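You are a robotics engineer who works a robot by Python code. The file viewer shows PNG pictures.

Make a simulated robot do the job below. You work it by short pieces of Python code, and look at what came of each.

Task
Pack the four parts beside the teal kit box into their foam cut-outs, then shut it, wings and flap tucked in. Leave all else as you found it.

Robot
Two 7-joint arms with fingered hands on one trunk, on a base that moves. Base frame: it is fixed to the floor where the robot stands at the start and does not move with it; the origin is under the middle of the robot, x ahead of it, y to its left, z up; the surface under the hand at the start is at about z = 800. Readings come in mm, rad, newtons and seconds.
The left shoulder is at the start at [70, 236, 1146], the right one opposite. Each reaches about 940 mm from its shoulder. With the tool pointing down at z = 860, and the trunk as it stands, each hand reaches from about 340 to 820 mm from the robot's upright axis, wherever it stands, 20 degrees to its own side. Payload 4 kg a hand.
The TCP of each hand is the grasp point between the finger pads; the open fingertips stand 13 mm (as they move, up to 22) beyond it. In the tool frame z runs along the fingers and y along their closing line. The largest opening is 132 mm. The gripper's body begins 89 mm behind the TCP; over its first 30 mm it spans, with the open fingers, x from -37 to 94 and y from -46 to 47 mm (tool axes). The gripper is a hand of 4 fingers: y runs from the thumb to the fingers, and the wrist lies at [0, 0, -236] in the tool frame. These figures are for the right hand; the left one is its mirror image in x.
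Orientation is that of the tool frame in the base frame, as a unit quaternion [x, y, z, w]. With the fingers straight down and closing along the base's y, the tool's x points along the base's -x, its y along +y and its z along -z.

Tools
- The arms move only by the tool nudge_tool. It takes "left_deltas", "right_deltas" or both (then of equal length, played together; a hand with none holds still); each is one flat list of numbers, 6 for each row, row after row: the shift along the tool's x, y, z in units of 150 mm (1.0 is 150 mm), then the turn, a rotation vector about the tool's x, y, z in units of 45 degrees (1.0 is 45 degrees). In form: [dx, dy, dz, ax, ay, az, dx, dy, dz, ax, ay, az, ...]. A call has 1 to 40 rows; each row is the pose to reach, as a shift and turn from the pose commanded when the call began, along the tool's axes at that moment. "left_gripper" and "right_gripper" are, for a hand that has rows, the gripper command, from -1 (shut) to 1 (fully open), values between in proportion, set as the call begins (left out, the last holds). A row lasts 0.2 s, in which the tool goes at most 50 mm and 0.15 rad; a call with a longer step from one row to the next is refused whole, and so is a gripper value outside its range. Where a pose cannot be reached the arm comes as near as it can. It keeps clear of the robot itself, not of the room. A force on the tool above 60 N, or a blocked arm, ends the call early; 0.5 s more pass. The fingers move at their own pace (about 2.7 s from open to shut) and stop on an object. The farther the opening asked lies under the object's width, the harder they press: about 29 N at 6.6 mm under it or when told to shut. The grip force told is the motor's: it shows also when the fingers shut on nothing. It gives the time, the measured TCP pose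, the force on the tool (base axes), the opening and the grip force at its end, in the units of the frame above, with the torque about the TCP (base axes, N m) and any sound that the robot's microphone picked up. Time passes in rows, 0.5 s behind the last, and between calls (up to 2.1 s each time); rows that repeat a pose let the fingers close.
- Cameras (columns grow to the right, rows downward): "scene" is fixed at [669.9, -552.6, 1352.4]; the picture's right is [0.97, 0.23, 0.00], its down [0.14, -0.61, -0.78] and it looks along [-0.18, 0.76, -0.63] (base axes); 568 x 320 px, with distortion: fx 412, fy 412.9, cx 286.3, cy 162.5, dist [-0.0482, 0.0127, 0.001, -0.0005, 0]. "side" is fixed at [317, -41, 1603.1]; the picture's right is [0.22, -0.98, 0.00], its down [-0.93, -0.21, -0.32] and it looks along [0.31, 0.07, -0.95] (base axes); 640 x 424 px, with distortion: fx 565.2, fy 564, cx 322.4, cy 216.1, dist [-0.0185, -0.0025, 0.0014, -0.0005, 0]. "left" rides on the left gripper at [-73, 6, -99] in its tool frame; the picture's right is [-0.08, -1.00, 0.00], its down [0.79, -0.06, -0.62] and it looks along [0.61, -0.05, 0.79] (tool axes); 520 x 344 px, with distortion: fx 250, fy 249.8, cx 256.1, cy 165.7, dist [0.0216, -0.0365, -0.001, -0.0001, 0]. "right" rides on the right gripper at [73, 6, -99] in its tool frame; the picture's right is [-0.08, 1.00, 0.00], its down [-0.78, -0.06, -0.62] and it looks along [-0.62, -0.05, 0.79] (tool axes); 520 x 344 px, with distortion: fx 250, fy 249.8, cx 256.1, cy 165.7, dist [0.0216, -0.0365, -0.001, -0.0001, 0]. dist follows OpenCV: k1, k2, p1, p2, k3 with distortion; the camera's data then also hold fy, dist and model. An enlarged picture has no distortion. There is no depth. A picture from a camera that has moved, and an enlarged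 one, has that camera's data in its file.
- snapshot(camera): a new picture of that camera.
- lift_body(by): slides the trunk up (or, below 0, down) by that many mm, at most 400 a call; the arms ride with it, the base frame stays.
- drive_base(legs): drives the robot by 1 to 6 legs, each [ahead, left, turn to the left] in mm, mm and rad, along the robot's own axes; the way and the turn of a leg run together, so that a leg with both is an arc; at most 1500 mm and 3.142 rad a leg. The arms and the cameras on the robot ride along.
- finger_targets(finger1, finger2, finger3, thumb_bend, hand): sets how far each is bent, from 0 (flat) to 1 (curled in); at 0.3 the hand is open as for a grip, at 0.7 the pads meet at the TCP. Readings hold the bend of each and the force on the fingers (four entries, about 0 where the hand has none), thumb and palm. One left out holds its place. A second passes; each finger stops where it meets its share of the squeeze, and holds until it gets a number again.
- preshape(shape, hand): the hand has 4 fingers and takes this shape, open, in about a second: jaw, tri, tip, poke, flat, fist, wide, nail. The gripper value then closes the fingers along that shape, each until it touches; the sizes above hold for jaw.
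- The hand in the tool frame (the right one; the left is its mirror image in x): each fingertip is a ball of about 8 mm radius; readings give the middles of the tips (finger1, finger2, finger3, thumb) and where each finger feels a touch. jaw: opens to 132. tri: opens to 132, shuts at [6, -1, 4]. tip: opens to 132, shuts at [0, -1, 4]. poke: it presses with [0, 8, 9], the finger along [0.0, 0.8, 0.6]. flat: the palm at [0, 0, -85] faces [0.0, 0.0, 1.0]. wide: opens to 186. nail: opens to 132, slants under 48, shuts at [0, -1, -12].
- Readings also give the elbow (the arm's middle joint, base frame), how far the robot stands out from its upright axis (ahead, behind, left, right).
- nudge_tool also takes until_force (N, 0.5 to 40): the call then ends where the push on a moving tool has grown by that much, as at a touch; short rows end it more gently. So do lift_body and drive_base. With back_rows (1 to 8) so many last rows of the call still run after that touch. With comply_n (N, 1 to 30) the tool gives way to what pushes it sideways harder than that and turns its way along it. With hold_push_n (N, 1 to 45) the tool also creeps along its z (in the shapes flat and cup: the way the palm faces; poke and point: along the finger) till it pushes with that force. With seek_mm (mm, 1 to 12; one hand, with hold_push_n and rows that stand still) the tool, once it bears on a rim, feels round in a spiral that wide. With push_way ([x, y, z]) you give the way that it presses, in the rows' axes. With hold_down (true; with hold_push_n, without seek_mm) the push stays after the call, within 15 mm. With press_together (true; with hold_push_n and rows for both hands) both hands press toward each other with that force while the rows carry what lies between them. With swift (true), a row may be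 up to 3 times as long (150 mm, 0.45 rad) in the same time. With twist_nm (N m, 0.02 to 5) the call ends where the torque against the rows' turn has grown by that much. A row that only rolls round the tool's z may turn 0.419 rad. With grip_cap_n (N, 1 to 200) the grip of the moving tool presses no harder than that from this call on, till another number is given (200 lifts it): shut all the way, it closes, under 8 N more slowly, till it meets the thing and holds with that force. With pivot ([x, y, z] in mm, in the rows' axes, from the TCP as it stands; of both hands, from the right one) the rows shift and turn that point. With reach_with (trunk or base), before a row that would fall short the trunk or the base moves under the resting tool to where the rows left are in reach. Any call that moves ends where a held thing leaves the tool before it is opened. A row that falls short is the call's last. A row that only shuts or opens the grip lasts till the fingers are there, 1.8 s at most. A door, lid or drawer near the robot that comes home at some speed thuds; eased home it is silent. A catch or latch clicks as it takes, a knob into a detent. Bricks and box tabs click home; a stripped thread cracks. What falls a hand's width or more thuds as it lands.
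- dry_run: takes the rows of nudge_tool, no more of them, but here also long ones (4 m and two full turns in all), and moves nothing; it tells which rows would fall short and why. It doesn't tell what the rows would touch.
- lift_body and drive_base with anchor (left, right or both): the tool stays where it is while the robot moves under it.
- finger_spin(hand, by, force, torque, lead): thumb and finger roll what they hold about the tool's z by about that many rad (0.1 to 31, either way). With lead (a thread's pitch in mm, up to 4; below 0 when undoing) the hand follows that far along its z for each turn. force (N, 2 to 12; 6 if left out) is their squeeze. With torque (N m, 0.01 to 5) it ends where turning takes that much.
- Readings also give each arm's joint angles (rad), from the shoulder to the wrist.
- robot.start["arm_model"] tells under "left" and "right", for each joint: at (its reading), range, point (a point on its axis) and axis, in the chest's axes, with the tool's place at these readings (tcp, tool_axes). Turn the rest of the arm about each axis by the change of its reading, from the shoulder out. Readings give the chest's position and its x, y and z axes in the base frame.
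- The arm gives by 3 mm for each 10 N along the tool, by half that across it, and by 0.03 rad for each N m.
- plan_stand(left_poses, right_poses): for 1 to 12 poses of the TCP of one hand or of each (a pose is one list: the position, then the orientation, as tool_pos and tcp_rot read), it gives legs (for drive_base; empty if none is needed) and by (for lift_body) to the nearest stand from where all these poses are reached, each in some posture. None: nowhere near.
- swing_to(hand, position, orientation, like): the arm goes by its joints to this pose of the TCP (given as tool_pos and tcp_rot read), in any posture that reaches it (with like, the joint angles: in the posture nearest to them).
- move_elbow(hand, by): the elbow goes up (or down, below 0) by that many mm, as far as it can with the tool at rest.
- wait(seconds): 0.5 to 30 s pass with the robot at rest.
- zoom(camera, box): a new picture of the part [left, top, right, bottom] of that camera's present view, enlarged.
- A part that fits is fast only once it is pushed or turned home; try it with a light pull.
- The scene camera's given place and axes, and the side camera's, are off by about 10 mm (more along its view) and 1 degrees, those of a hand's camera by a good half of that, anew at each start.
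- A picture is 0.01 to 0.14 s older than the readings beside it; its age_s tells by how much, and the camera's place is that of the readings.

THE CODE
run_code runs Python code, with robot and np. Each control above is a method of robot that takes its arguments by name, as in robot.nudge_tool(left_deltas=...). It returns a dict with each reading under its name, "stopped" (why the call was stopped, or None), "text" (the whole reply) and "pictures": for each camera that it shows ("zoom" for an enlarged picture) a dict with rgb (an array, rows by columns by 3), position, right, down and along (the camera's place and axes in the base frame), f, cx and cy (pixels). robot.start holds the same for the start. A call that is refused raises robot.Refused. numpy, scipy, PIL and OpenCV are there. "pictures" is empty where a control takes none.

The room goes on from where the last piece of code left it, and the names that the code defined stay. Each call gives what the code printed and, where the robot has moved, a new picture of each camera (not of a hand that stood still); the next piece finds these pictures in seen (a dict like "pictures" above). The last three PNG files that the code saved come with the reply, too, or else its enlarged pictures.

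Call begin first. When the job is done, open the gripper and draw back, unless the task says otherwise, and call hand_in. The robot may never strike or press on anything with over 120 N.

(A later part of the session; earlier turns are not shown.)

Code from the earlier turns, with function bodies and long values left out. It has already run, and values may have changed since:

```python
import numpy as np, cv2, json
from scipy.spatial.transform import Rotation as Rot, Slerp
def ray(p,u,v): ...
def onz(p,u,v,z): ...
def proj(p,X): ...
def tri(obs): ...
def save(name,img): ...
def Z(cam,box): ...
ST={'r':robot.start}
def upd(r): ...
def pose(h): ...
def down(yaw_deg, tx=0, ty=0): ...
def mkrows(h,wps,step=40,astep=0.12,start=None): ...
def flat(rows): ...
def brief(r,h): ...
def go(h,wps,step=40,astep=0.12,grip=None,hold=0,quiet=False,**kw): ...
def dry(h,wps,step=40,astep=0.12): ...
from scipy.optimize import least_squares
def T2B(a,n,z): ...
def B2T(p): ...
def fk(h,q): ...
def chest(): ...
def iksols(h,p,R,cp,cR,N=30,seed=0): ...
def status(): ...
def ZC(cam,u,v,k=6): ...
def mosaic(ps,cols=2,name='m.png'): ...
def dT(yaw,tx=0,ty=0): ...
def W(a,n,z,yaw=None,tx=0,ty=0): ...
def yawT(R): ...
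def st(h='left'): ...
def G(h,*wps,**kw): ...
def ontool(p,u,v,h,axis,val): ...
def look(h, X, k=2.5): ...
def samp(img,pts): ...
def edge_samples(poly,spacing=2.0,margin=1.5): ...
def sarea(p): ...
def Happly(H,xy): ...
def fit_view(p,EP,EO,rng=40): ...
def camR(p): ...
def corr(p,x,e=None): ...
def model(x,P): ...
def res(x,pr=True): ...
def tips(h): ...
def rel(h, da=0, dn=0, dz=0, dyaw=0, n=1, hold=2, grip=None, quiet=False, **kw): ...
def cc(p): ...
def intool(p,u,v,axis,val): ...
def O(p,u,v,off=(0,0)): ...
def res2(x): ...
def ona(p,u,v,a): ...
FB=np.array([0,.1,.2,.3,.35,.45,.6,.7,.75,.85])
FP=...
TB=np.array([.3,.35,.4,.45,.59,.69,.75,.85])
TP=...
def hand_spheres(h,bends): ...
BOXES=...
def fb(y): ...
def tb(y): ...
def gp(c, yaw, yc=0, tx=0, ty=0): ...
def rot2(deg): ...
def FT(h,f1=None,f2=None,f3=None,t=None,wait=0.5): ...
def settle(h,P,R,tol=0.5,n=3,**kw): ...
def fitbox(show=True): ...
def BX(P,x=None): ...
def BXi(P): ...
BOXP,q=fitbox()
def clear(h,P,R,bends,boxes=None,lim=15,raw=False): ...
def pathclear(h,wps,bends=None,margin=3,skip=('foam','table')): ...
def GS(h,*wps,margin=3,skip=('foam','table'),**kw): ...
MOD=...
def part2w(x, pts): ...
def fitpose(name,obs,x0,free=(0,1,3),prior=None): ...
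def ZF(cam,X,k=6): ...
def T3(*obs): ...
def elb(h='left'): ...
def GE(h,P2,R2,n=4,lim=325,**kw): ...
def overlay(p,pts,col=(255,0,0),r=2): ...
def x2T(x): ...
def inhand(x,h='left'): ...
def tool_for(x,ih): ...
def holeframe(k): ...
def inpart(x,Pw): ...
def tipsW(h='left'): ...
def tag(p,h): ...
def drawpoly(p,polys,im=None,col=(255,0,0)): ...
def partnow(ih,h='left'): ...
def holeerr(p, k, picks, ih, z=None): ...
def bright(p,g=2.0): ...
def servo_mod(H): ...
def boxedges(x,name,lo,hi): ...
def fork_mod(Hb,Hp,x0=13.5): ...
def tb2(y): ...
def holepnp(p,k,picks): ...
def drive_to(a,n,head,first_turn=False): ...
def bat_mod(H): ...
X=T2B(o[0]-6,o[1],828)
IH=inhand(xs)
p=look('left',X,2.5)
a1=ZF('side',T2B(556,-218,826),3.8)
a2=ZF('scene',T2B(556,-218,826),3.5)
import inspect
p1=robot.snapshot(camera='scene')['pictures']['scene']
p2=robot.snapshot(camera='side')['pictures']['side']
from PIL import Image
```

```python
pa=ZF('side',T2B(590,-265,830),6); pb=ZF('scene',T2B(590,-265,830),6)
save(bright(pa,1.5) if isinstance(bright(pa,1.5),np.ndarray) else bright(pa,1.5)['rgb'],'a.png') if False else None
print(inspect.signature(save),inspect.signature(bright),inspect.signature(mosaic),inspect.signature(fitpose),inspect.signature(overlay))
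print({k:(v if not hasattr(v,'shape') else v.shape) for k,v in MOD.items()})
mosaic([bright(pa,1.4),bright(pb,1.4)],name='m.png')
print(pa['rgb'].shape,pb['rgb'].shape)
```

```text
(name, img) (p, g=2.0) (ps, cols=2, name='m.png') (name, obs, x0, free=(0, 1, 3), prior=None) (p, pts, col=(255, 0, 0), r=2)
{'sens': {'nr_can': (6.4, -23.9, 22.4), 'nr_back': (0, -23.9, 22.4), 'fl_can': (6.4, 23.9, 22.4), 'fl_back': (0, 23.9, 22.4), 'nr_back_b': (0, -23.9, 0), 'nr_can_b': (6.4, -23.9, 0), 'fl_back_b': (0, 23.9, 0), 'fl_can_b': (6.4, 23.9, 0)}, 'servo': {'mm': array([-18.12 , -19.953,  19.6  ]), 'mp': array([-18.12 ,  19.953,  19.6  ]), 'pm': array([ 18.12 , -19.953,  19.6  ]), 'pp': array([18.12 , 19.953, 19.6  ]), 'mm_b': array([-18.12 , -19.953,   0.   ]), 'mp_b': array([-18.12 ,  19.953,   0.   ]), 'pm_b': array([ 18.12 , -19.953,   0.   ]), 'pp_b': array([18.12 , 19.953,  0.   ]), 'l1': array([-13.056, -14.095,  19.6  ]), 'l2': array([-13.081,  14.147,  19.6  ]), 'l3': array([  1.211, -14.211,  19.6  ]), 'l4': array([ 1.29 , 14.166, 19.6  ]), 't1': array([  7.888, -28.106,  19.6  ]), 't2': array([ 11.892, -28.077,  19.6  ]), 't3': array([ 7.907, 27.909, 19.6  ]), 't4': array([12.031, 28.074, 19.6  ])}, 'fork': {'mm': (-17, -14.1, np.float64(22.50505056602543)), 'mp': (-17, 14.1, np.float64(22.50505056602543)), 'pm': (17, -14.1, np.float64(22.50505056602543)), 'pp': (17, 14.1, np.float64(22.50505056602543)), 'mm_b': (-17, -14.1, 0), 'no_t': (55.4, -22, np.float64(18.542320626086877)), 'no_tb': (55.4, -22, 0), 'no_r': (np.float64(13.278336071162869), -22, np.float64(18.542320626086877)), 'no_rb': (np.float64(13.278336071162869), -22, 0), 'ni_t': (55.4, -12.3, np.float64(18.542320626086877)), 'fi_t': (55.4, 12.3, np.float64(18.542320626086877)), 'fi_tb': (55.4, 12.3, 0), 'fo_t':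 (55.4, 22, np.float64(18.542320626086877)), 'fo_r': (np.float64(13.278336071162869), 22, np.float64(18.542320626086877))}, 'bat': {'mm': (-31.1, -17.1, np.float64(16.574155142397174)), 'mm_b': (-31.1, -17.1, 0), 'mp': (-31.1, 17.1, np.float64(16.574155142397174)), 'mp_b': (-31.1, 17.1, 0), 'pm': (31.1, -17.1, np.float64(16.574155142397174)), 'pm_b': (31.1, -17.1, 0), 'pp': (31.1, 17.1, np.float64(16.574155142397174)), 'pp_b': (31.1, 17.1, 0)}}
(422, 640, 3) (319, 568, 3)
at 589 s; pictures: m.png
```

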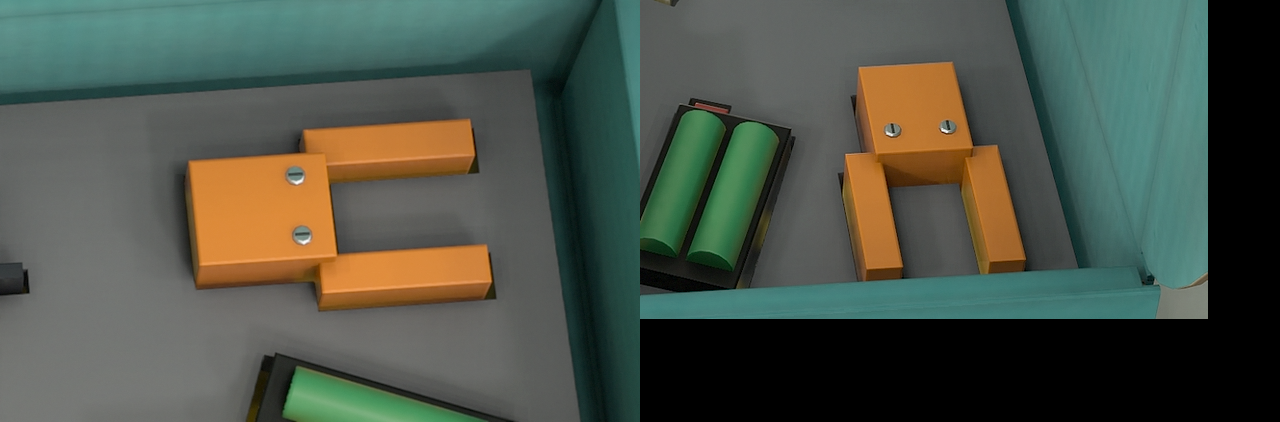

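```python
for nm,s,c in [('screwF',(295,175),(307,127)),('screwN',(302,235),(252,130)),('FL',(188,161),(313,62)),('NL',(199,263),(219,67)),('FR',(325,153),(331,147)),('NR',(337,256),(237,152)),('tipFO',(471,119),(386,258)),('tipNO',(492,281),(222,269)),('tipFI',(474,155),(349,260)),('tipNI',(488,245),(261,267))]:
    print(nm,T3((pa,*s),(pb,*c)))
```

```text
[ 598.3 -258.9  835.8] [0.01 0.01]
screwF [ 598.254 -258.934  835.786]
[ 582.2 -258.5  835.7] [0.15 0.15]
screwN [ 582.244 -258.477  835.749]
[ 605.1 -232.8  834.9] [0.12 0.12]
FL [ 605.101 -232.816  834.873]
[ 577.3 -232.1  835.1] [0.05 0.05]
NL [ 577.308 -232.079  835.117]
[ 603.5 -267.2  835.8] [0.03 0.03]
FR [ 603.494 -267.244  835.812]
[ 576.2 -266.4  835.6] [0.47 0.47]
NR [ 576.239 -266.377  835.628]
[ 610.8 -306.   832.6] [0.29 0.29]
tipFO [ 610.82  -305.959  832.594]
[ 566.4 -304.6  832.2] [0.3 0.3]
tipNO [ 566.382 -304.631  832.247]
[ 600.9 -305.3  832.3] [0.12 0.12]
tipFI [ 600.91  -305.292  832.288]
[ 576.6 -305.1  832.1] [0.2 0.2]
tipNI [ 576.589 -305.109  832.092]
at 589 s; pictures: none, as the robot has not moved
```

```python
pa1=ZF('side',T2B(520,-265,830),6); pb1=ZF('scene',T2B(520,-265,830),6)
pa2=ZF('side',T2B(555,-150,830),5); pb2=ZF('scene',T2B(555,-150,830),6)
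mosaic([bright(pa1,1.6),bright(pb1,1.6),bright(pa2,1.6),bright(pb2,1.6)],name='m.png')
print(pa1['rgb'].shape,pb1['rgb'].shape,pa2['rgb'].shape,pb2['rgb'].shape)
```

```text
(422, 640, 3) (319, 568, 3) (422, 640, 3) (319, 568, 3)
at 589 s; pictures: m.png
```

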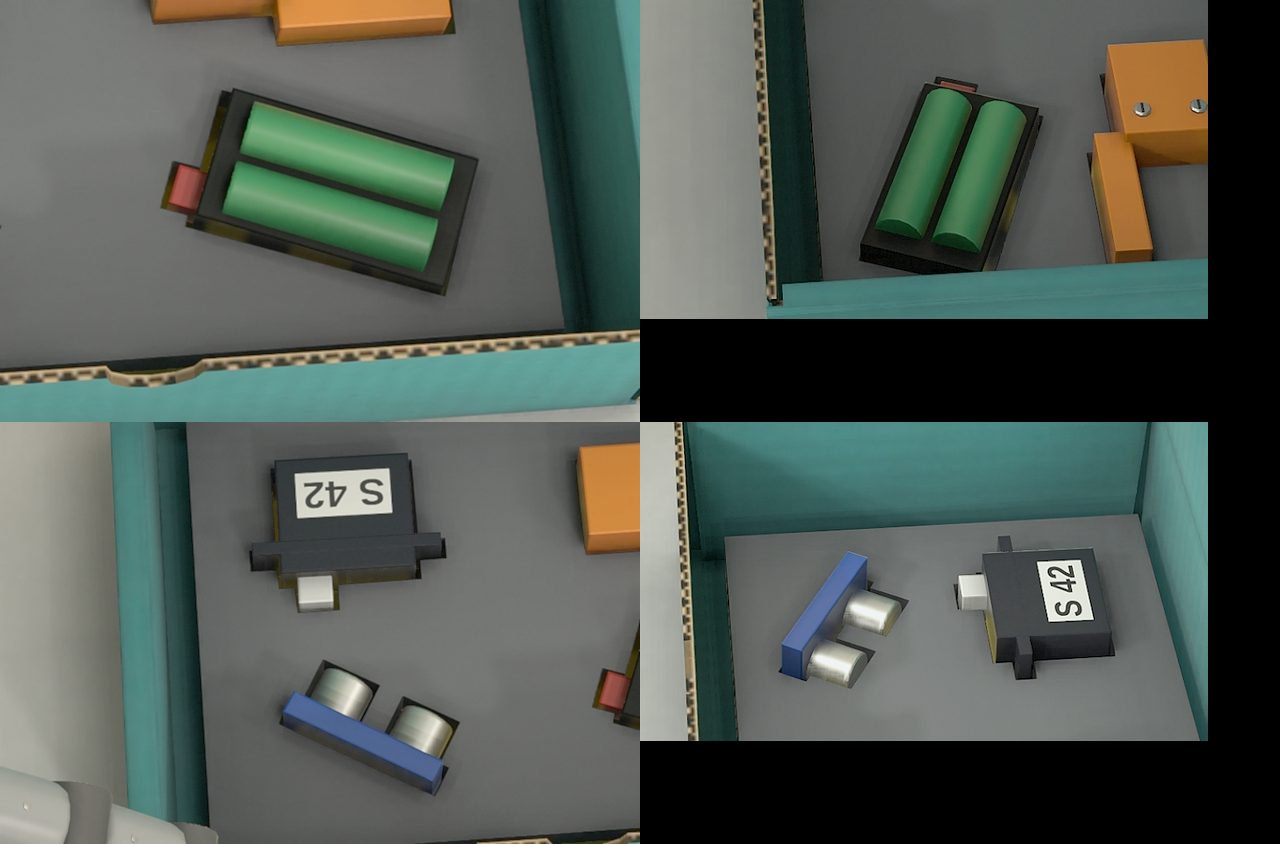

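```python
for nm,s,c in [('batFL',(233,89),(398,107)),('batNL',(195,214),(284,83)),('batNR',(446,283),(221,246)),('batFR',(478,159),(343,266))]:
    print(nm); T3((pa1,*s),(pb1,*c))
for nm,s,c in [('lab1',(295,473-422),(1076-640,560-422)),('lab2',(390,468-422),(1086-640,620-422)),('lab3',(392,513-422),(1046-640,622-422)),('lab4',(297,518-422),(1037-640,562-422)),
 ('sens1',(295,692-422),(867-640,558-422)),('sens2',(283,711-422),(848-640,551-422)),('sens3',(447,764-422),(802-640,651-422)),('sens4',(436,783-422),(782-640,643-422))]:
    print(nm); T3((pa2,*s),(pb2,*c))
```

```text
batFL
[ 554.2 -248.7  829. ] [0.43 0.43]
batNL
[ 523.1 -235.3  828.3] [0.27 0.27]
batNR
[ 499.8 -293.4  828.7] [0.22 0.22]
batFR
[ 530.6 -305.5  830.7] [1.08 1.08]
lab1
[ 604.8 -147.3  832.6] [0.74 0.74]
lab2
[ 603.2 -175.8  833. ] [1.1 1.1]
lab3
[ 590.  -174.9  832.1] [0.25 0.25]
lab4
[ 591.6 -146.5  831.8] [0.1 0.1]
sens1
[ 537.  -140.7  833.5] [0.34 0.34]
sens2
[ 531.4 -136.7  833.6] [0.22 0.22]
sens3
[ 511.6 -182.3  833.8] [1.02 1.02]
sens4
[ 505.9 -178.4  834.3] [0.85 0.85]
at 589 s; pictures: none, as the robot has not moved
```

```python
for b in [0,0.15,0.3,0.45,0.6,0.7]:
    S=hand_spheres('left',[b,b,b,b])
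    if b==0: print(type(S),len(S)); print(S if len(S)<5 else S[:3])
import dis
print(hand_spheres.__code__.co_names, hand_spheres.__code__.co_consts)
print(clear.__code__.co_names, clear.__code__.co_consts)
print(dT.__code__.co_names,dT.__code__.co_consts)
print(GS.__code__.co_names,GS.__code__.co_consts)
print(BOXP, BX(np.array([631,-104,867.])),BX(np.array([631,-331,867.])))
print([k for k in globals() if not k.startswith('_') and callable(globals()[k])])
print(ST['r'].keys())
```

```text
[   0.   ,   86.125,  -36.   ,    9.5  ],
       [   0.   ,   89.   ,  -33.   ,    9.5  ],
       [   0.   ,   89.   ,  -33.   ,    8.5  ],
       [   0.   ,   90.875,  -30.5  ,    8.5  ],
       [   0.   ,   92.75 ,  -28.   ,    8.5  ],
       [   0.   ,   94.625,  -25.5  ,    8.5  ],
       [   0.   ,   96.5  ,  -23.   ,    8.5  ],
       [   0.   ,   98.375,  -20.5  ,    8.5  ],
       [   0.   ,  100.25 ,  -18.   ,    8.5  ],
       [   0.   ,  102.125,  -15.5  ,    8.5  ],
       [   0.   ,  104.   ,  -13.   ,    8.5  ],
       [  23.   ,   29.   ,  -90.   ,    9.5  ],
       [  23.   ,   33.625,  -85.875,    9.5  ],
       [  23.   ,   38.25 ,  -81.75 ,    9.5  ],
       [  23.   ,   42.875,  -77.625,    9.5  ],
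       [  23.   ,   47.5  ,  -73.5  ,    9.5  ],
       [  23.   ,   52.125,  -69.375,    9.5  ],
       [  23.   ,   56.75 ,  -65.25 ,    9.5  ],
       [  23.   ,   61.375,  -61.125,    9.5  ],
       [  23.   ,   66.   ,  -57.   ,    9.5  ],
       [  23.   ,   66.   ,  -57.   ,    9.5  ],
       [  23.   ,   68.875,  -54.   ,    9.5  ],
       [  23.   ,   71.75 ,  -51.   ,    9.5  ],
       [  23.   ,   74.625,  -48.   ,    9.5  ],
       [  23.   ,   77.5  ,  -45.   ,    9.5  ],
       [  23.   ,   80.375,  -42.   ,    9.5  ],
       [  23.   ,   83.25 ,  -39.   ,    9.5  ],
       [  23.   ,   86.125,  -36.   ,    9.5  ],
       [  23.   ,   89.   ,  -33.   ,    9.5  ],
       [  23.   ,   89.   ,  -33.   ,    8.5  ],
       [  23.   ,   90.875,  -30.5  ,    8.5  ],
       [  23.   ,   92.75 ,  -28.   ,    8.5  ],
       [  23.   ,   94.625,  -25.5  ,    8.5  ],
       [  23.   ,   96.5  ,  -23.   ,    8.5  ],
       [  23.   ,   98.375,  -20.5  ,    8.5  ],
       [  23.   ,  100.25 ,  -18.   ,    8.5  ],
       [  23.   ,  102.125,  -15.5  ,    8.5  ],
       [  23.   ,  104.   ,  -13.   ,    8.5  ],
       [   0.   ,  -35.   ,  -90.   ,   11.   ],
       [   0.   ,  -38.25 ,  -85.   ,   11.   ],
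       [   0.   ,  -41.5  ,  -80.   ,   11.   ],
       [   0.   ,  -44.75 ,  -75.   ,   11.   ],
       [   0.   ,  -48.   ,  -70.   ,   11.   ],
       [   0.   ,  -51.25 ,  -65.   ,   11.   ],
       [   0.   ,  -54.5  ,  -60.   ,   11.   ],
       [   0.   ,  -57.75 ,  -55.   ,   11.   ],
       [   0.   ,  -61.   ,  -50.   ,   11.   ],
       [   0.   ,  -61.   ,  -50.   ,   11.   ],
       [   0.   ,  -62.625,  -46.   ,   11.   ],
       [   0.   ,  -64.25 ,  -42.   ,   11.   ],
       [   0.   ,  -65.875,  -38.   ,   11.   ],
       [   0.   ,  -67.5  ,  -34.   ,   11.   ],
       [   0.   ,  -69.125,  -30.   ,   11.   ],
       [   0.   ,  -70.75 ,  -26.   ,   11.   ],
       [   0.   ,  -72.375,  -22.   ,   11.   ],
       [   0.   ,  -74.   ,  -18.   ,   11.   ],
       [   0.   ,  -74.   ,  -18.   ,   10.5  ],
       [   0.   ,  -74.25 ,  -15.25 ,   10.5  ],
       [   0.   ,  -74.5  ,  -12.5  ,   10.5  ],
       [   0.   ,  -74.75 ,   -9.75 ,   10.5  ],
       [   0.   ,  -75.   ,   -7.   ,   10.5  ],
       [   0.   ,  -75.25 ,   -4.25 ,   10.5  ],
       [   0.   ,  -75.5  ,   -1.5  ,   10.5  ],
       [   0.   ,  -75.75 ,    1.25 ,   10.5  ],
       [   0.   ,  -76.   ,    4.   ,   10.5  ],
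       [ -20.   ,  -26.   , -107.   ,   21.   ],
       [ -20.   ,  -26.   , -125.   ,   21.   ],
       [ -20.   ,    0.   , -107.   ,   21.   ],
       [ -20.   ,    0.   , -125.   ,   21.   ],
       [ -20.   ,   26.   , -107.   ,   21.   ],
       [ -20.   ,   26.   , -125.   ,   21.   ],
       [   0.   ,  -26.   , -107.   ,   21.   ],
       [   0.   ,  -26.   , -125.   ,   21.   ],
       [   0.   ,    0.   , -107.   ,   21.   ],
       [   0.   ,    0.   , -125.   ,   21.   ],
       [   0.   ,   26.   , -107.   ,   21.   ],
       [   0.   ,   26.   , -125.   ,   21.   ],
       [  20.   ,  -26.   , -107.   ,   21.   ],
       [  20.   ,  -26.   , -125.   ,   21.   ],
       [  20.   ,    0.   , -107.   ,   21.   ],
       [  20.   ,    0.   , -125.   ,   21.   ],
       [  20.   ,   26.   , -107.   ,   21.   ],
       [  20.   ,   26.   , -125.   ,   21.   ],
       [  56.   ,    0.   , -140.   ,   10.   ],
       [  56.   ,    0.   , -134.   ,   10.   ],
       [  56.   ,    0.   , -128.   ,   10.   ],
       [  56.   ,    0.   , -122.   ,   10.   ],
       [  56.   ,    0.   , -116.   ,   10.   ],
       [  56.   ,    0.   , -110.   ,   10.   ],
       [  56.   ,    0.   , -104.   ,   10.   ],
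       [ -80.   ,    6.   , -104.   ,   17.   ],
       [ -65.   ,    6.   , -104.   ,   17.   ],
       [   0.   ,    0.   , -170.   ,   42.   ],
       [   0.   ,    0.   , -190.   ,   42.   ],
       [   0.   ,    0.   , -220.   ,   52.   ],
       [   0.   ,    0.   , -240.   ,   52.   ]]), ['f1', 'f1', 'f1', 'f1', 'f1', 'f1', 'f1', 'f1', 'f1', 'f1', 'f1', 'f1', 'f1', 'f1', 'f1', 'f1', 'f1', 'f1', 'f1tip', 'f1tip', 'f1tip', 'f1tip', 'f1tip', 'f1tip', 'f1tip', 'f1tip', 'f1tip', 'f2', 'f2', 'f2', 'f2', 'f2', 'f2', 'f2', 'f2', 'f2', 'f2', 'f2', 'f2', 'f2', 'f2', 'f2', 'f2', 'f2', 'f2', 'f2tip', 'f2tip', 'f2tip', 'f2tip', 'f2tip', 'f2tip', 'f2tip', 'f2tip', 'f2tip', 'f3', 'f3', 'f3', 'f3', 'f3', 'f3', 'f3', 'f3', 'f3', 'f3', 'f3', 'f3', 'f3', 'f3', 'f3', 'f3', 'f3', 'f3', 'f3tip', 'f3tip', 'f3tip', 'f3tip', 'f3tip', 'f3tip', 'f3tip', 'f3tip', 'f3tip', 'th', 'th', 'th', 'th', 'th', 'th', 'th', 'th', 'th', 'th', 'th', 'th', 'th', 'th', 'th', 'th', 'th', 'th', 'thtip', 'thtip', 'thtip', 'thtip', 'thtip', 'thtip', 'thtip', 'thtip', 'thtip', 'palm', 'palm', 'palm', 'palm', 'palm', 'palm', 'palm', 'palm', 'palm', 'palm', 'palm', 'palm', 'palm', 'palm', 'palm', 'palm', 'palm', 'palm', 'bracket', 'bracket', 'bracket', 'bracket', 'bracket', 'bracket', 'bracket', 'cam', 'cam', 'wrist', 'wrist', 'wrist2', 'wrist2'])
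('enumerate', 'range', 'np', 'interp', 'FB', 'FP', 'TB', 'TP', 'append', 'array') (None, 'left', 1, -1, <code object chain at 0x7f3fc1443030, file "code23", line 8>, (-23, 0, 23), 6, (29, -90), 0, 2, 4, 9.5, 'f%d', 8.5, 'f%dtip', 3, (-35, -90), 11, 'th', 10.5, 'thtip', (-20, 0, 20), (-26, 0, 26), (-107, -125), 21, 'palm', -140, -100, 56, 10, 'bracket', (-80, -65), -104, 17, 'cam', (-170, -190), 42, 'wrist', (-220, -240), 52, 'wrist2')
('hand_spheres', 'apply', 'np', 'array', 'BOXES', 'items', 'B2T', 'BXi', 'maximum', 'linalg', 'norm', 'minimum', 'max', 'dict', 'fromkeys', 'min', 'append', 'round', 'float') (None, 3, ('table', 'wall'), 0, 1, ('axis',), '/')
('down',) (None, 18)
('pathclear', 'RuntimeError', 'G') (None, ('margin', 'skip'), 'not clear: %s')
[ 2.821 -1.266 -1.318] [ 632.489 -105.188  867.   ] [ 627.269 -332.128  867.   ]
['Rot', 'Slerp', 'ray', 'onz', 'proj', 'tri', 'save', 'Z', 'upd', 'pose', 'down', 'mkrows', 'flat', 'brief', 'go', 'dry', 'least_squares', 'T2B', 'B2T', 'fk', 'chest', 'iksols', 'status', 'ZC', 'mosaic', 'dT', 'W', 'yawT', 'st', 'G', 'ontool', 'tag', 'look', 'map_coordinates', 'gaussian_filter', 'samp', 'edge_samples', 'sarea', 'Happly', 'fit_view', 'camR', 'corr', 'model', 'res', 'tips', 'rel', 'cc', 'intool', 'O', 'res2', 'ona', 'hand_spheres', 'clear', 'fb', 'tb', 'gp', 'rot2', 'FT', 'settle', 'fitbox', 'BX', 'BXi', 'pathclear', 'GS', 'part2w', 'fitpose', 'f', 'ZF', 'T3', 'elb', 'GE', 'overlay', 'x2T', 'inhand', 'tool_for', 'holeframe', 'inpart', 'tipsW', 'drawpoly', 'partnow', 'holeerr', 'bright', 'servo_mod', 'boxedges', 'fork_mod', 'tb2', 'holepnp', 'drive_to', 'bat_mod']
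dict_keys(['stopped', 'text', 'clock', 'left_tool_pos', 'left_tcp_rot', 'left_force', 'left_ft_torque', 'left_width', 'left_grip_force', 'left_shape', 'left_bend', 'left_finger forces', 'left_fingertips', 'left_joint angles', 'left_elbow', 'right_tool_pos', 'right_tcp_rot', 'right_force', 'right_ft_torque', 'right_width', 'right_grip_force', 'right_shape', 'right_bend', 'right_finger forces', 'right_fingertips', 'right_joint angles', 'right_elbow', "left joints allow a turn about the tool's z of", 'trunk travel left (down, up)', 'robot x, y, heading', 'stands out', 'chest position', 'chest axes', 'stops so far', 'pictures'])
at 589 s; pictures: none, as the robot has not moved
```

```python
pw1=ZF('side',T2B(634,-80,930),4); pw2=ZF('side',T2B(630,-350,930),4); pw3=ZF('scene',T2B(630,-350,930),3); pw4=ZF('scene',T2B(630,-100,970),3)
mosaic([bright(pw1,1.4),bright(pw2,1.4),bright(pw4,1.4),bright(pw3,1.4)],name='m.png')
print([p['rgb'].shape for p in (pw1,pw2,pw3,pw4)])
```

```text
[(422, 640, 3), (422, 640, 3), (319, 568, 3), (319, 568, 3)]
at 589 s; pictures: m.png
```

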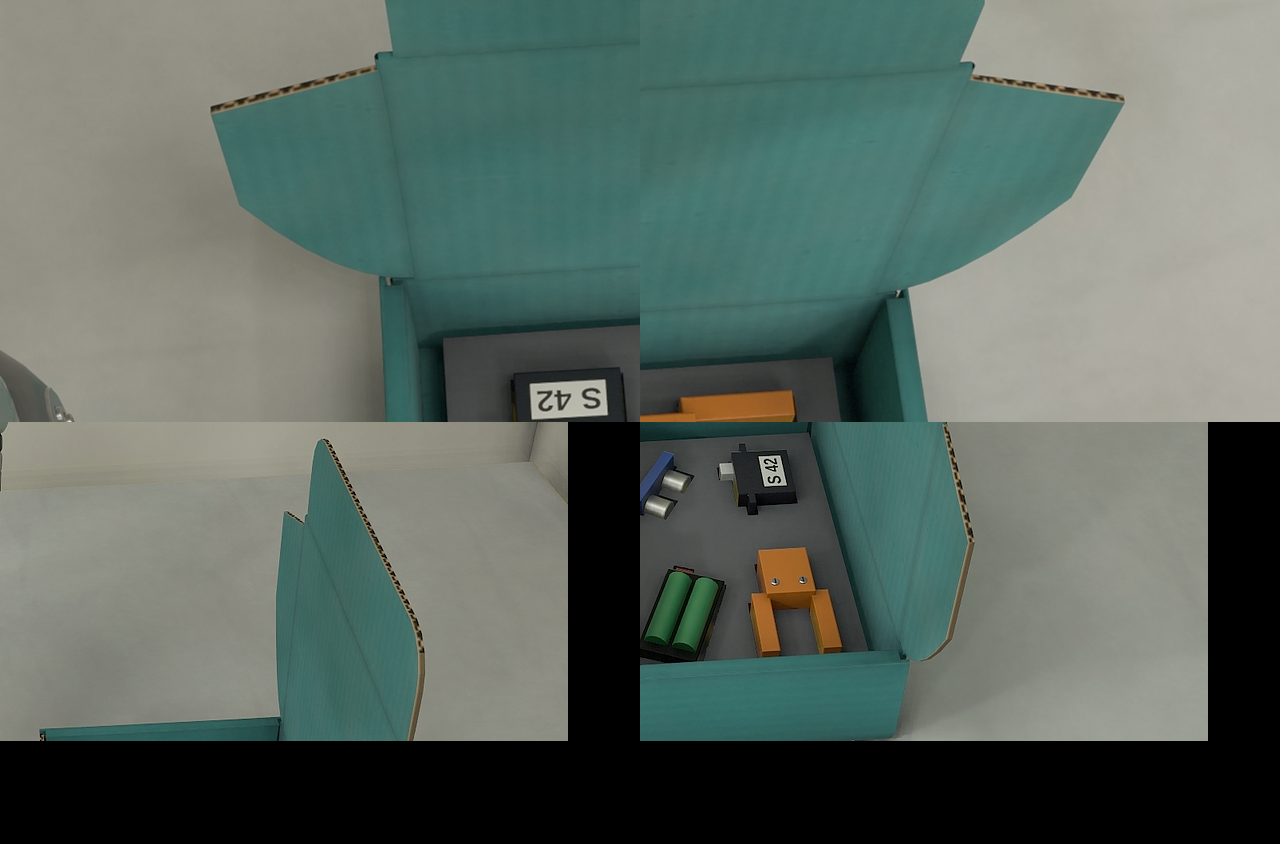

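```python
print(FB,FP,TB,TP)
for nm,uv in [('Ltip',(212,112)),('Ltoproot',(379,70)),('Lknee',(241,205)),('L1',(300,247)),('L2',(350,268)),('Lroot',(412,277)),('lidcorner',(377,56)),('flaproot',(393,54))]:
    X=ona(pw1,*uv,632.5); print(nm,np.round(BXi(np.array(X)),1))
for nm,uv in [('Rtip',(483,102)),('Rtoproot',(331,80)),('Rknee',(431,198)),('R1',(360,250)),('R2',(300,278)),('Rroot',(245,290)),('lidcorner',(333,65)),('flaproot',(321,64))]:
    X=ona(pw2,*uv,626); print(nm,np.round(BXi(np.array(X)),1))
for nm,s,c in [('Ltip',(pw1,212,110),(pw4,286,513-422)),('Rtip',(pw2,483,99),(pw3,971-640,541-422)),('Rknee',(pw2,431,198),(pw3,950-640,640-422)),('Ltop',(pw1,378,67),(pw4,304,521-422))]:
    X=T3(s,c); print(nm,np.round(BXi(np.array(X)),1))
```

```text
[0.   0.1  0.2  0.3  0.35 0.45 0.6  0.7  0.75 0.85] [[ 66. -57.  89. -33. 104. -13.]
 [ 64. -56.  83. -29.  95.  -6.]
 [ 62. -54.  76. -24.  85.   0.]
 [ 60. -52.  71. -19.  74.   5.]
 [ 60. -52.  67. -19.  66.   5.]
 [ 57. -51.  54. -17.  50.   5.]
 [ 46. -46.  35. -13.  24.   5.]
 [ 38. -43.  24. -11.   8.   5.]
 [ 36. -42.  18. -14.  -1.  -1.]
 [ 33. -42.   8. -20. -13. -17.]] [0.3  0.35 0.4  0.45 0.59 0.69 0.75 0.85] [[-61.  -50.  -74.  -18.  -76.    4. ]
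 [-61.  -52.  -70.  -19.  -67.    4. ]
 [-62.  -53.  -62.  -19.  -59.    4. ]
 [-61.  -52.  -53.  -19.  -50.    4. ]
 [-55.  -46.  -38.  -17.  -27.    4. ]
 [-46.  -41.  -24.  -15.  -11.    3.4]
 [-40.  -42.  -15.  -19.   -2.   -1.4]
 [-34.  -43.   -4.  -26.   14.  -13. ]]
Ltip [ 629.8  -52.6 1005.1]
Ltoproot [ 631.  -104.7 1021.5]
Lknee [629.8 -53.4 943.3]
L1 [630.2 -69.3 908.7]
L2 [630.6 -85.  888.8]
Lroot [ 631.1 -106.3  877. ]
lidcorner [ 631.  -104.7 1029.5]
flaproot [ 631.1 -109.4 1029.8]
Rtip [ 630.9 -382.1 1002.9]
Rtoproot [ 629.7 -328.9 1023.8]
Rknee [ 630.9 -383.7  941.2]
R1 [ 630.6 -368.6  906.2]
R2 [ 630.2 -351.5  887.6]
Rroot [ 629.8 -332.8  881.5]
lidcorner [ 629.6 -327.4 1032.4]
flaproot [ 629.6 -323.5 1033.5]
[640.9 -52.3 991.2] [0.19 0.19]
Ltip [638.2 -50.9 991.2]
[ 632.2 -387.4  993.5] [0.15 0.15]
Rtip [ 637.2 -386.2  993.5]
[ 631.4 -388.4  932.2] [0.72 0.72]
Rknee [ 636.4 -387.2  932.2]
[ 638.3 -105.4 1013.7] [0.13 0.13]
Ltop [ 636.8 -104.1 1013.7]
at 589 s; pictures: none, as the robot has not moved
```

```python
HA,HZ=631.5,867.
NC={'left':-104.,'right':-331.5}; SG={'left':1,'right':-1}
def Rbox():  # box frame -> base rotation
    return Rot.from_euler('z',np.radians(18+BOXP[2]))
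def Bw(P):  # box frame point -> base
    return np.array(T2B(*BX(np.array(P,float))))
def Bi(X): return BXi(np.array(B2T(X)))
def um(th):
    t=np.radians(th); return np.array([-np.sin(t),0,np.cos(t)]),np.array([-np.cos(t),0,-np.sin(t)])
def lidpt(h,th,r,m,w):
    u,mm=um(th); return np.array([HA,NC[h],HZ])+r*u+m*mm+w*np.array([0,SG[h],0.])
def lidco(h,th,Pb):
    u,mm=um(th); d=np.array(Pb)-np.array([HA,NC[h],HZ]); return np.array([d@u,d@mm,d[1]*SG[h]])
def handR(h,thh,lean=0):
    u,mm=um(thh); o=np.array([0,SG[h],0.]); l=np.radians(lean)
    z=-(u*np.cos(l)+o*np.sin(l)); y=-(o*np.cos(l)-u*np.sin(l)); x=np.cross(y,z)
    return Rbox()*Rot.from_matrix(np.c_[x,y,z])
def tipat(Pb,R,tl):
    return (Bw(Pb)-R.apply(tl),R)
print(np.round(B2T(Bw([553,-217,800])),1), np.round(Rbox().apply([1,0,0]),3), np.round(T2B(1,0,0),3))
r=robot.preshape(shape='jaw',hand='left'); upd(r)
FT('left',0.3,0.55,0.55,0.5,wait=2)
print(ST['r']['left_fingertips'],ST['r']['left_bend'])
R=handR('left',0,0); print(yawT(R))
TL={'left':np.array([-23,74,5.]),'right':np.array([23,74,5.])}
P1,_=tipat(lidpt('left',-2,170,-25,45),R,TL['left'])
print(B2T(P1))
print(clear('left',P1,R,[.3,.55,.55,.5]))
P0,R0=pose('left')
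Pm=np.array(T2B(520,15,1035))
print(dry('left',[(Pm,R),(P1,R)]))
```

```text
[ 551.9 -216.4  800. ] [0.958 0.287 0.   ] [0.951 0.309 0.   ]
bend [0.29, 0.53, 0.53, 0.44] tips [[-23.1, 75.4, 5.9], [-0.3, 35.2, 5.5], [22.0, 35.4, 5.8], [0.5, -52.4, 5.9]] ff [0.0, 0.0, 0.1, 0.1, 0.1, 0.1] touch None F [-0.4 -0.1 -0.7]
[[-23.1, 75.4, 5.9], [-0.3, 35.2, 5.5], [22.0, 35.4, 5.8], [0.5, -52.4, 5.9]] [0.29, 0.53, 0.53, 0.44]
178.682319872241
[ 689.628   12.529 1041.024]
[]
every row is in reach
left fingertips at the last pose, as now bent (base frame): [[651.0, 145.0, 1037.0], [662.0, 190.0, 1036.0], [684.0, 197.0, 1036.0], [637.0, 274.0, 1036.0]]
{'stopped': None, 'text': 'every row is in reach\nleft fingertips at the last pose, as now bent (base frame): [[651.0, 145.0, 1037.0], [662.0, 190.0, 1036.0], [684.0, 197.0, 1036.0], [637.0, 274.0, 1036.0]]', 'every row is in reach': '', 'left fingertips at the last pose, as now bent (base frame)': [[651.0, 145.0, 1037.0], [662.0, 190.0, 1036.0], [684.0, 197.0, 1036.0], [637.0, 274.0, 1036.0]], 'pictures': {}}
at 593 s; pictures: scene, left, side
```

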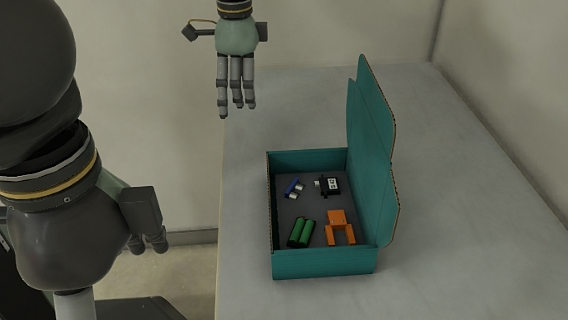

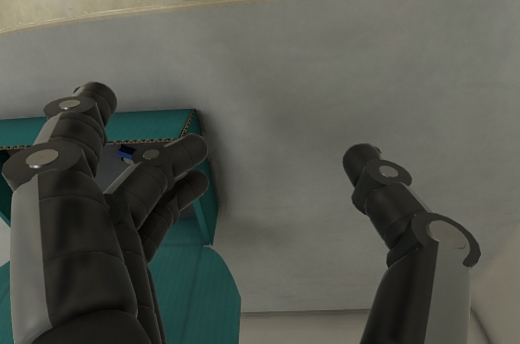

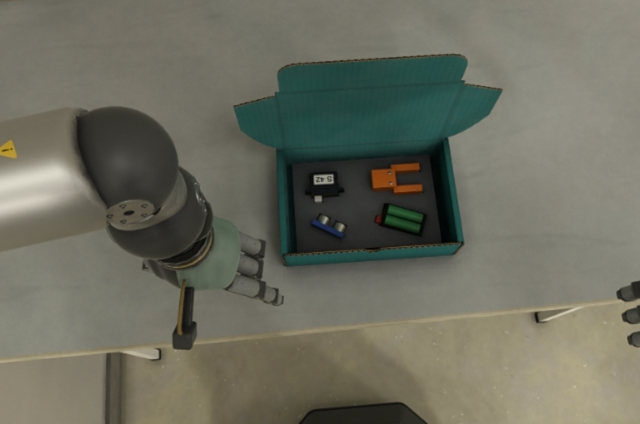

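```python
BOXES['lid']=([629,-335,800],[640,-100,1081]); BOXES['wingL']=([631,-104,875],[640,-50,1014]); BOXES['wingR']=([631,-386,875],[640,-330,1014])
GE('left',Pm,R,n=2)
GE('left',P1,R,n=3)
P2,_=tipat(lidpt('left',0,85,-24,43),R,TL['left'])
print(clear('left',P2,R,[.3,.55,.55,.5]))
GS('left',(P2,R))
status()
```

```text
left tcpT [ 520.507   14.988 1033.5  ] yaw 178.6 zT [-0.002  0.002 -1.   ] elbowT [ 348.219  227.741 1424.7  ] q [1.944, 0.7, -2.051, 1.855, -1.271, 0.206, 1.107] F [0.663 0.1   0.6  ] w 104.8 g 0.2 stop None
left tcpT [ 691.456   12.017 1042.   ] yaw 178.9 zT [ 0.006 -0.003 -1.   ] elbowT [ 407.801   98.188 1404.   ] q [1.822, 0.279, -2.171, 0.925, -1.274, 0.506, 0.646] F [-0.164  0.789  0.2  ] w 104.8 g 0.1 stop None
[('wingL/f1', 2.0), ('wingL/f1tip', 3.0)]
Traceback (most recent call last):
  File "code118", line 6, in <module>
    GS('left',(P2,R))
    ~~^^^^^^^^^^^^^^^
  File "code25", line 38, in GS
    if w: raise RuntimeError('not clear: %s'%w)
          ^^^^^^^^^^^^^^^^^^^^^^^^^^^^^^^^^^^^^
RuntimeError: not clear: {'wingL/f1': 2.0}
at 598 s; pictures: scene, left, side
```

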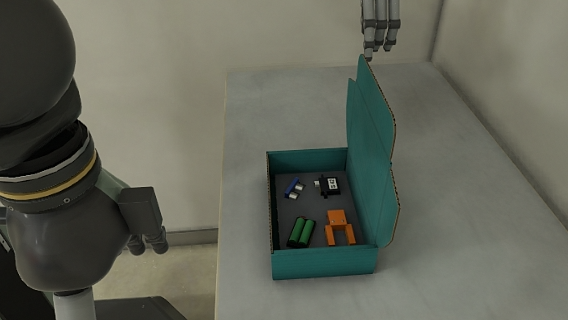

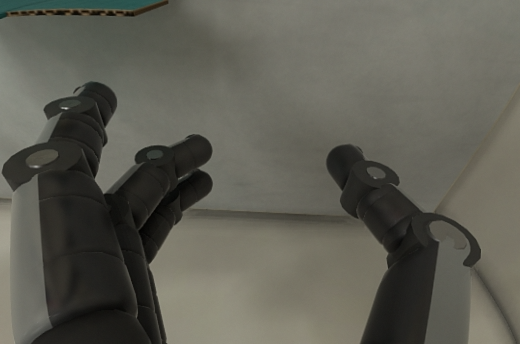

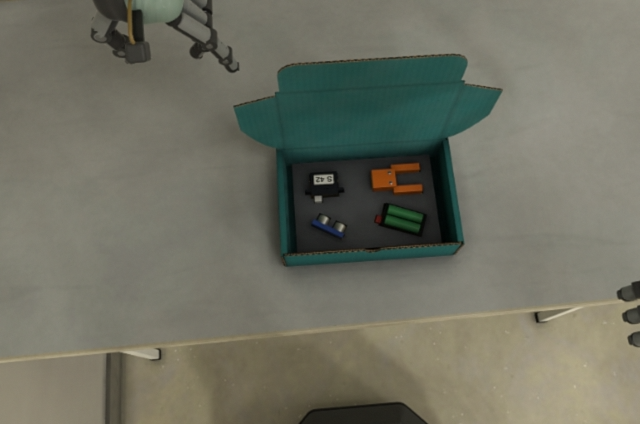

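```python
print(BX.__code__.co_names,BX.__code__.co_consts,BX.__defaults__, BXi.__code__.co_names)
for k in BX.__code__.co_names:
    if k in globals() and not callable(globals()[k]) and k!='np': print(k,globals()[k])
q1=ZF('side',T2B(475,-100,865),6); q2=ZF('side',T2B(475,-335,865),6); q3=ZF('scene',T2B(475,-100,865),6); q4=ZF('scene',T2B(475,-335,845),6)
mosaic([bright(q1,1.4),bright(q2,1.4),bright(q3,1.4),bright(q4,1.4)],name='m.png')
```

```text
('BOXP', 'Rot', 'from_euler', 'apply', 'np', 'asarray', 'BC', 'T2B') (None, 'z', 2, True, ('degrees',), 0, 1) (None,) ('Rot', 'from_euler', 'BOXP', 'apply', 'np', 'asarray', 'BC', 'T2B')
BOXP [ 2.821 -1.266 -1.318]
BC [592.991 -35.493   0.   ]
at 598 s; pictures: m.png
```

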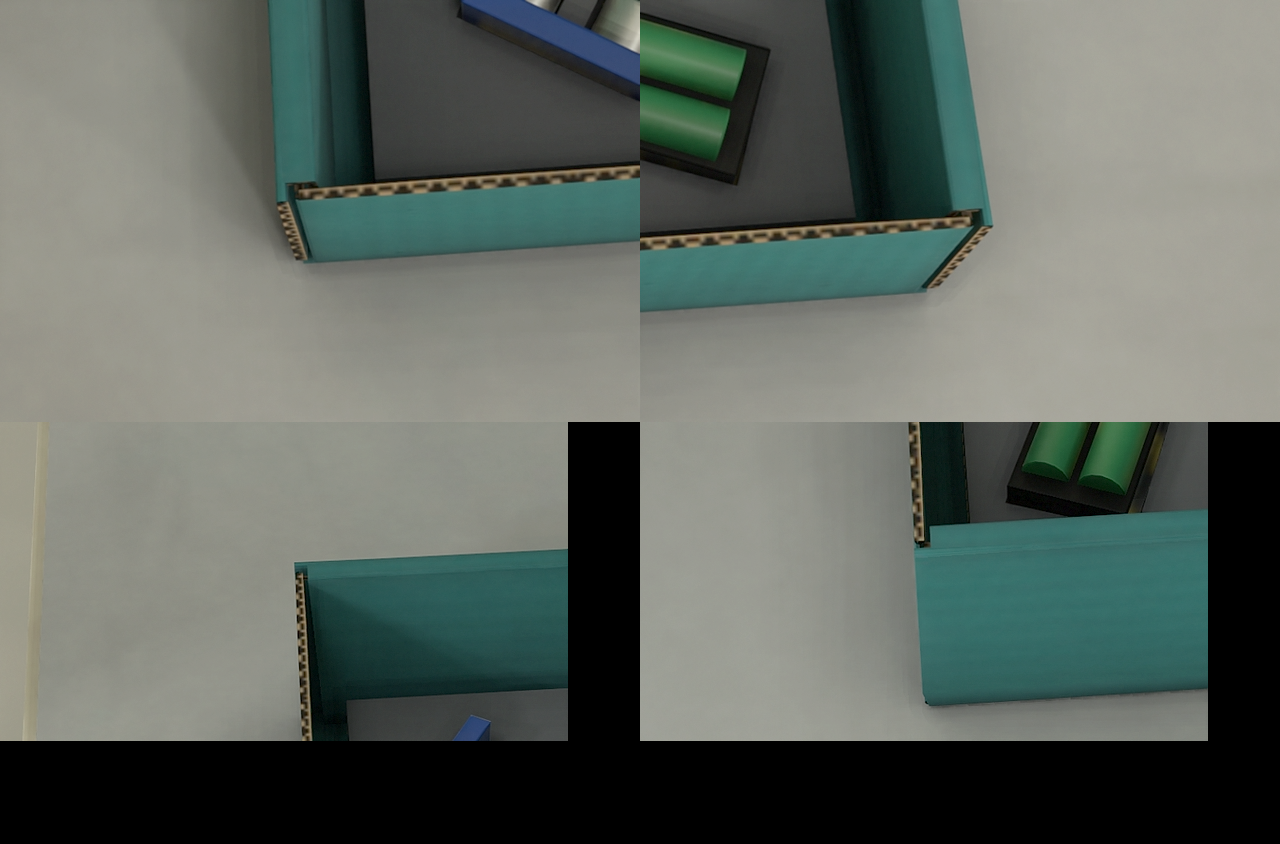

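```python
def Bw(P): return BX(np.array(T2B(*P),float))
def Bi(X): return np.array(B2T(BXi(np.array(X,float))))
import io,contextlib
def T3b(*obs):
    with contextlib.redirect_stdout(io.StringIO()) as f_:
        X=T3(*obs)
    return Bi(T2B(*X)), f_.getvalue().split(']')[-2][2:]
for nm,s,c_ in [('Ltip',(pw1,212,110),(pw4,286,513-422)),('Rtip',(pw2,483,99),(pw3,971-640,541-422)),('Rknee',(pw2,431,198),(pw3,950-640,640-422)),('Ltop',(pw1,378,67),(pw4,304,521-422)),
  ('FLtop',(q1,277,203),(q3,295,563-422)),('FRtop',(q2,992-640,226),(q4,915-640,554-422)),('FRbot',(q2,931-640,290),(q4,926-640,705-422)),('FRin',(q2,954-640,211),(q4,930-640,526-422)),('FLin',(q1,316,183),(q3,308,579-422)),('foamFL',(q1,376,181),(q3,348,701-422))]:
    X,e=T3b(s,c_); print(nm,np.round(X,1),e)
def onzb(p,u,v,z): 
    X=onz(cc(p),u,v,z); return X
print(onzb(q1,305,263,800.5), Bi(onzb(q1,305,263,800.5)))
print(Bi(onzb(q2,931-640,290,800.5)))
```

```text
Ltip [634.3 -49.1 991.2] 0.19 0.19
Rtip [ 633.2 -384.3  993.5] 0.15 0.15
Rknee [ 632.5 -385.3  932.2] 0.72 0.72
Ltop [ 632.8 -102.3 1013.7] 0.13 0.13
FLtop [472.7 -90.8 863.7] 0.54 0.54
FRtop [ 472.3 -342.6  865. ] 1.08 1.08
FRbot [ 472.8 -342.9  802.7] 0.87 0.87
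FRin [ 476.4 -334.3  865.1] 1.01 1.01
FLin [476.7 -99.8 863.9] 0.54 0.54
foamFL [ 487.4 -112.5  821.8] 0.76 0.76
[484.024  59.249 800.5  ] [472.968 -93.764 800.5  ]
[ 472.465 -343.62   800.5  ]
at 598 s; pictures: none, as the robot has not moved
```

```python
HA,HZ=632.5,866.
NC={'left':-103.,'right':-331.}
BOXES['lid']=([629,-335,800],[636,-100,1081]); BOXES['wingL']=([631,-104,875],[636,-49,1014]); BOXES['wingR']=([631,-386,875],[636,-330,1014])
def wingpt(h,th,r,psi,rad=43,off=11):
    p=np.radians(psi); m=rad*np.sin(p)-off*np.cos(p); w=rad*np.cos(p)+off*np.sin(p)
    return lidpt(h,th,r,m,w)
P2,_=tipat(lidpt('left',0,85,-20,43),R,TL['left'])
GS('left',(P2,R))
r=robot.wait(seconds=1); F0=np.array(r['left_force']); print(F0)
wps=[tipat(wingpt('left',0,85,psi),R,TL['left']) for psi in (0,10,20,30)]
go('left',wps,step=4,hold=4)
print(np.array(ST['r']['left_force'])-F0, ST['r']['left_finger forces'])
a1=ZF('side',T2B(600,-150,930),2); a2=ZF('scene',T2B(600,-200,950),2)
mosaic([bright(a1,1.3),bright(a2,1.3)],name='m.png')
```

```text
left tcpT [683.065   9.17  955.6  ] yaw 178.6 zT [-0.002  0.002 -1.   ] elbowT [ 415.324   98.688 1358.8  ] q [1.705, 0.283, -2.204, 0.951, -1.136, 0.438, 0.712] F [-0.121 -0.697 -0.1  ] w 104.8 g 0.0 stop None
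[0.3 0.9 0.2]
left t 602.9 pos [617.7 212.8 956. ] q [0.989, 0.145, -0.001, -0.001] F [0.7, -0.2, 0.2] T [0.01, -0.01, 0.02] w 103.9 g 0.6 stopped None
    left joints allow a turn about the tool's z of: [4.014, -2.443] | stops so far: 1
[ 0.4 -1.1  0. ] [0.6, 0.1, 0.1, 0.1, 0.0, 0.1]
at 603 s; pictures: scene, left, side, m.png
```

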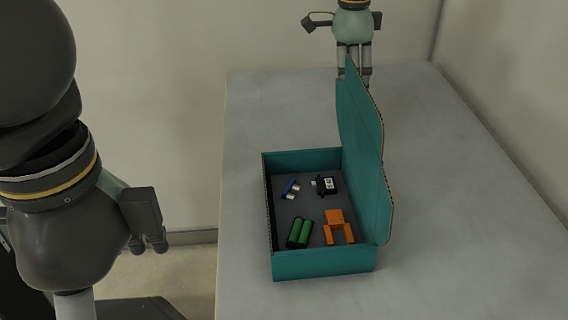

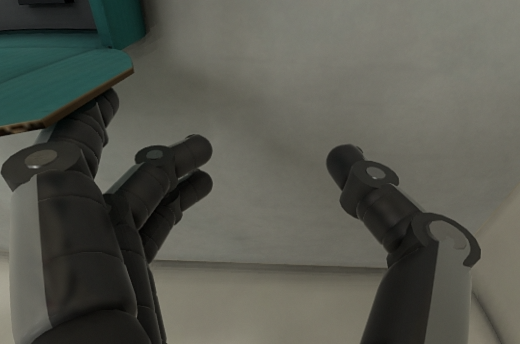

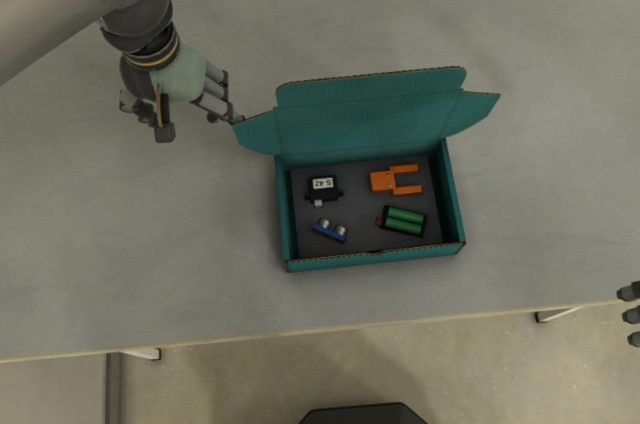

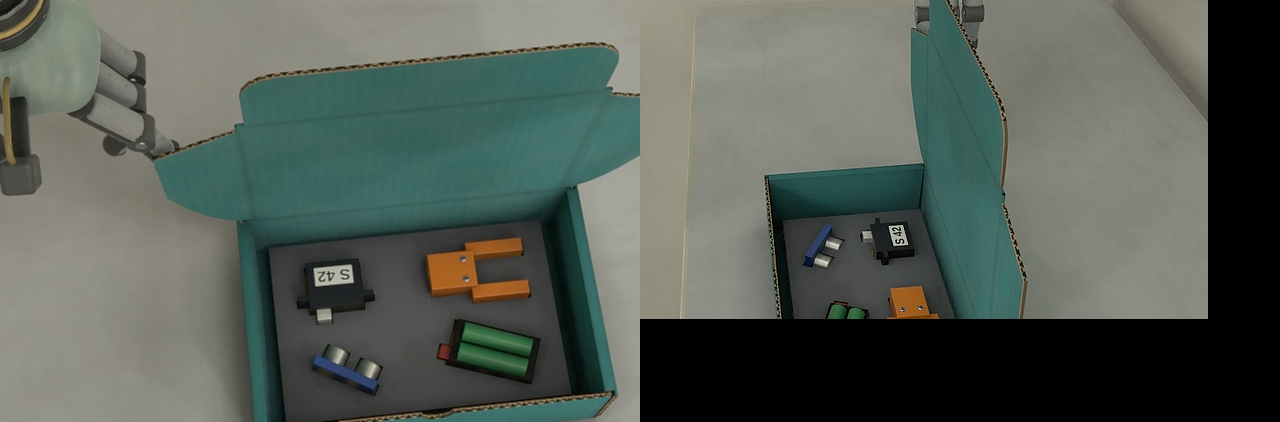

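```python
b1=ZF('side',T2B(570,-215,900),2.2); b2=ZF('scene',T2B(580,-215,930),1.6)
go('left',[(P2,R)],step=8,hold=2)
c1=ZF('side',T2B(570,-215,900),2.2); c2=ZF('scene',T2B(580,-215,930),1.6)
LL=151.; FL=63.
def bmodel(x):
    # x: da,dn,yaw,theta,psiL,psiR,phi -> dict of base points
    th,pl,pr,ph=x[3:7]; u,mm=um(th); D={}
    D['FLt']=[472.5,-91.5,865]; D['FRt']=[472.5,-342.8,865]; D['FLb']=[472.7,-93,800.5]; D['FRb']=[472.7,-343,800.5]
    D['BLt']=[632,-91.5,866]; D['BRt']=[632,-342.8,866]; D['BRb']=[633,-343,800.5]; D['BLb']=[633,-92,800.5]
    D['FLi']=[476.5,-100,865]; D['FRi']=[476.5,-334.3,865]; D['BLi']=[630,-100,866]; D['BRi']=[630,-334.3,866]
    for h,k,ps in (('left','L',pl),('right','R',pr)):
        p=np.radians(ps)
        for nm,r_,w_ in (('root',8,0),('c1',22,21),('c2',41,37),('knee',66,54),('tip',126,54),('top',147,0)):
            D[k+nm]=lidpt(h,th,r_,w_*np.sin(p),w_*np.cos(p))
        D[k+'h']=lidpt(h,th,0,0,0); D[k+'lid']=lidpt(h,th,LL+2,0,0)
        p=np.radians(ph)
        for nm,l_,w_ in (('f0',0,-4),('f1',48,-6),('f2',59,-11),('f3',FL,-22)):
            D[k+nm]=lidpt(h,th,LL+l_*np.cos(p),l_*np.sin(p),w_)
    return {k:BX(np.array(T2B(*v),float),x[:3]) for k,v in D.items()}
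LINES=[['FLb','FLt','BLt'],['FLb','FRb','FRt','BRt','BRb','FRb'],['FLt','FRt'],['BLi','FLi','FRi','BRi'],['Lroot','Lc1','Lc2','Lknee','Ltip','Ltop'],['Rroot','Rc1','Rc2','Rknee','Rtip','Rtop'],['Lh','Llid','Rlid','Rh','Lh'],['Lf0','Lf1','Lf2','Lf3','Rf3','Rf2','Rf1','Rf0']]
import cv2
def pj(p,X): return np.array(proj(cc(p),np.array(X,float))).ravel()[:2]
def draw(p,x,g=1.3,s=1):
    D=bmodel(x); im=np.clip(p['rgb'].astype(float)*g,0,255).astype(np.uint8)
    if s!=1: im=cv2.resize(im,None,fx=s,fy=s,interpolation=cv2.INTER_CUBIC)
    im=np.ascontiguousarray(im)
    for L in LINES:
        pts=np.array([(pj(p,D[k])+.5)*s-.5 for k in L]); cv2.polylines(im,[np.round(pts*16).astype(np.int32)],False,(255,60,60),1,cv2.LINE_AA,4)
    return im
XB=np.r_[BOXP,0,0,0,0]
def fitB(obs,free,x0=None):
    x0=np.array(XB if x0 is None else x0,float)
    def rs(v):
        x=x0.copy(); x[free]=v; D=bmodel(x); return np.concatenate([pj(p,D[k])-np.array(uv) for p,k,uv in obs]+[(v-x0[free])*0.005])
    s=least_squares(rs,x0[free]); x=x0.copy(); x[free]=s.x; print('x',np.round(x,1),'res',np.round(s.fun[:2*len(obs)],1)); return x
mosaic([bright(b1,1.3),bright(b2,1.3),bright(c1,1.3),bright(c2,1.3)],name='m.png')
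mosaic([draw(pw1,XB),draw(pw2,XB),draw(pw4,XB),draw(pw3,XB)],name='m2.png')
```

```text
left t 605.0 pos [644.6 219.6 956. ] q [0.99, 0.143, -0.001, 0.0] F [-0.1, 0.7, -0.7] T [-0.01, 0.0, 0.0] w 104.3 g 0.1 stopped None
    left joints allow a turn about the tool's z of: [4.014, -2.443] | stops so far: 1
at 605 s; pictures: scene, left, side, m.png, m2.png
```

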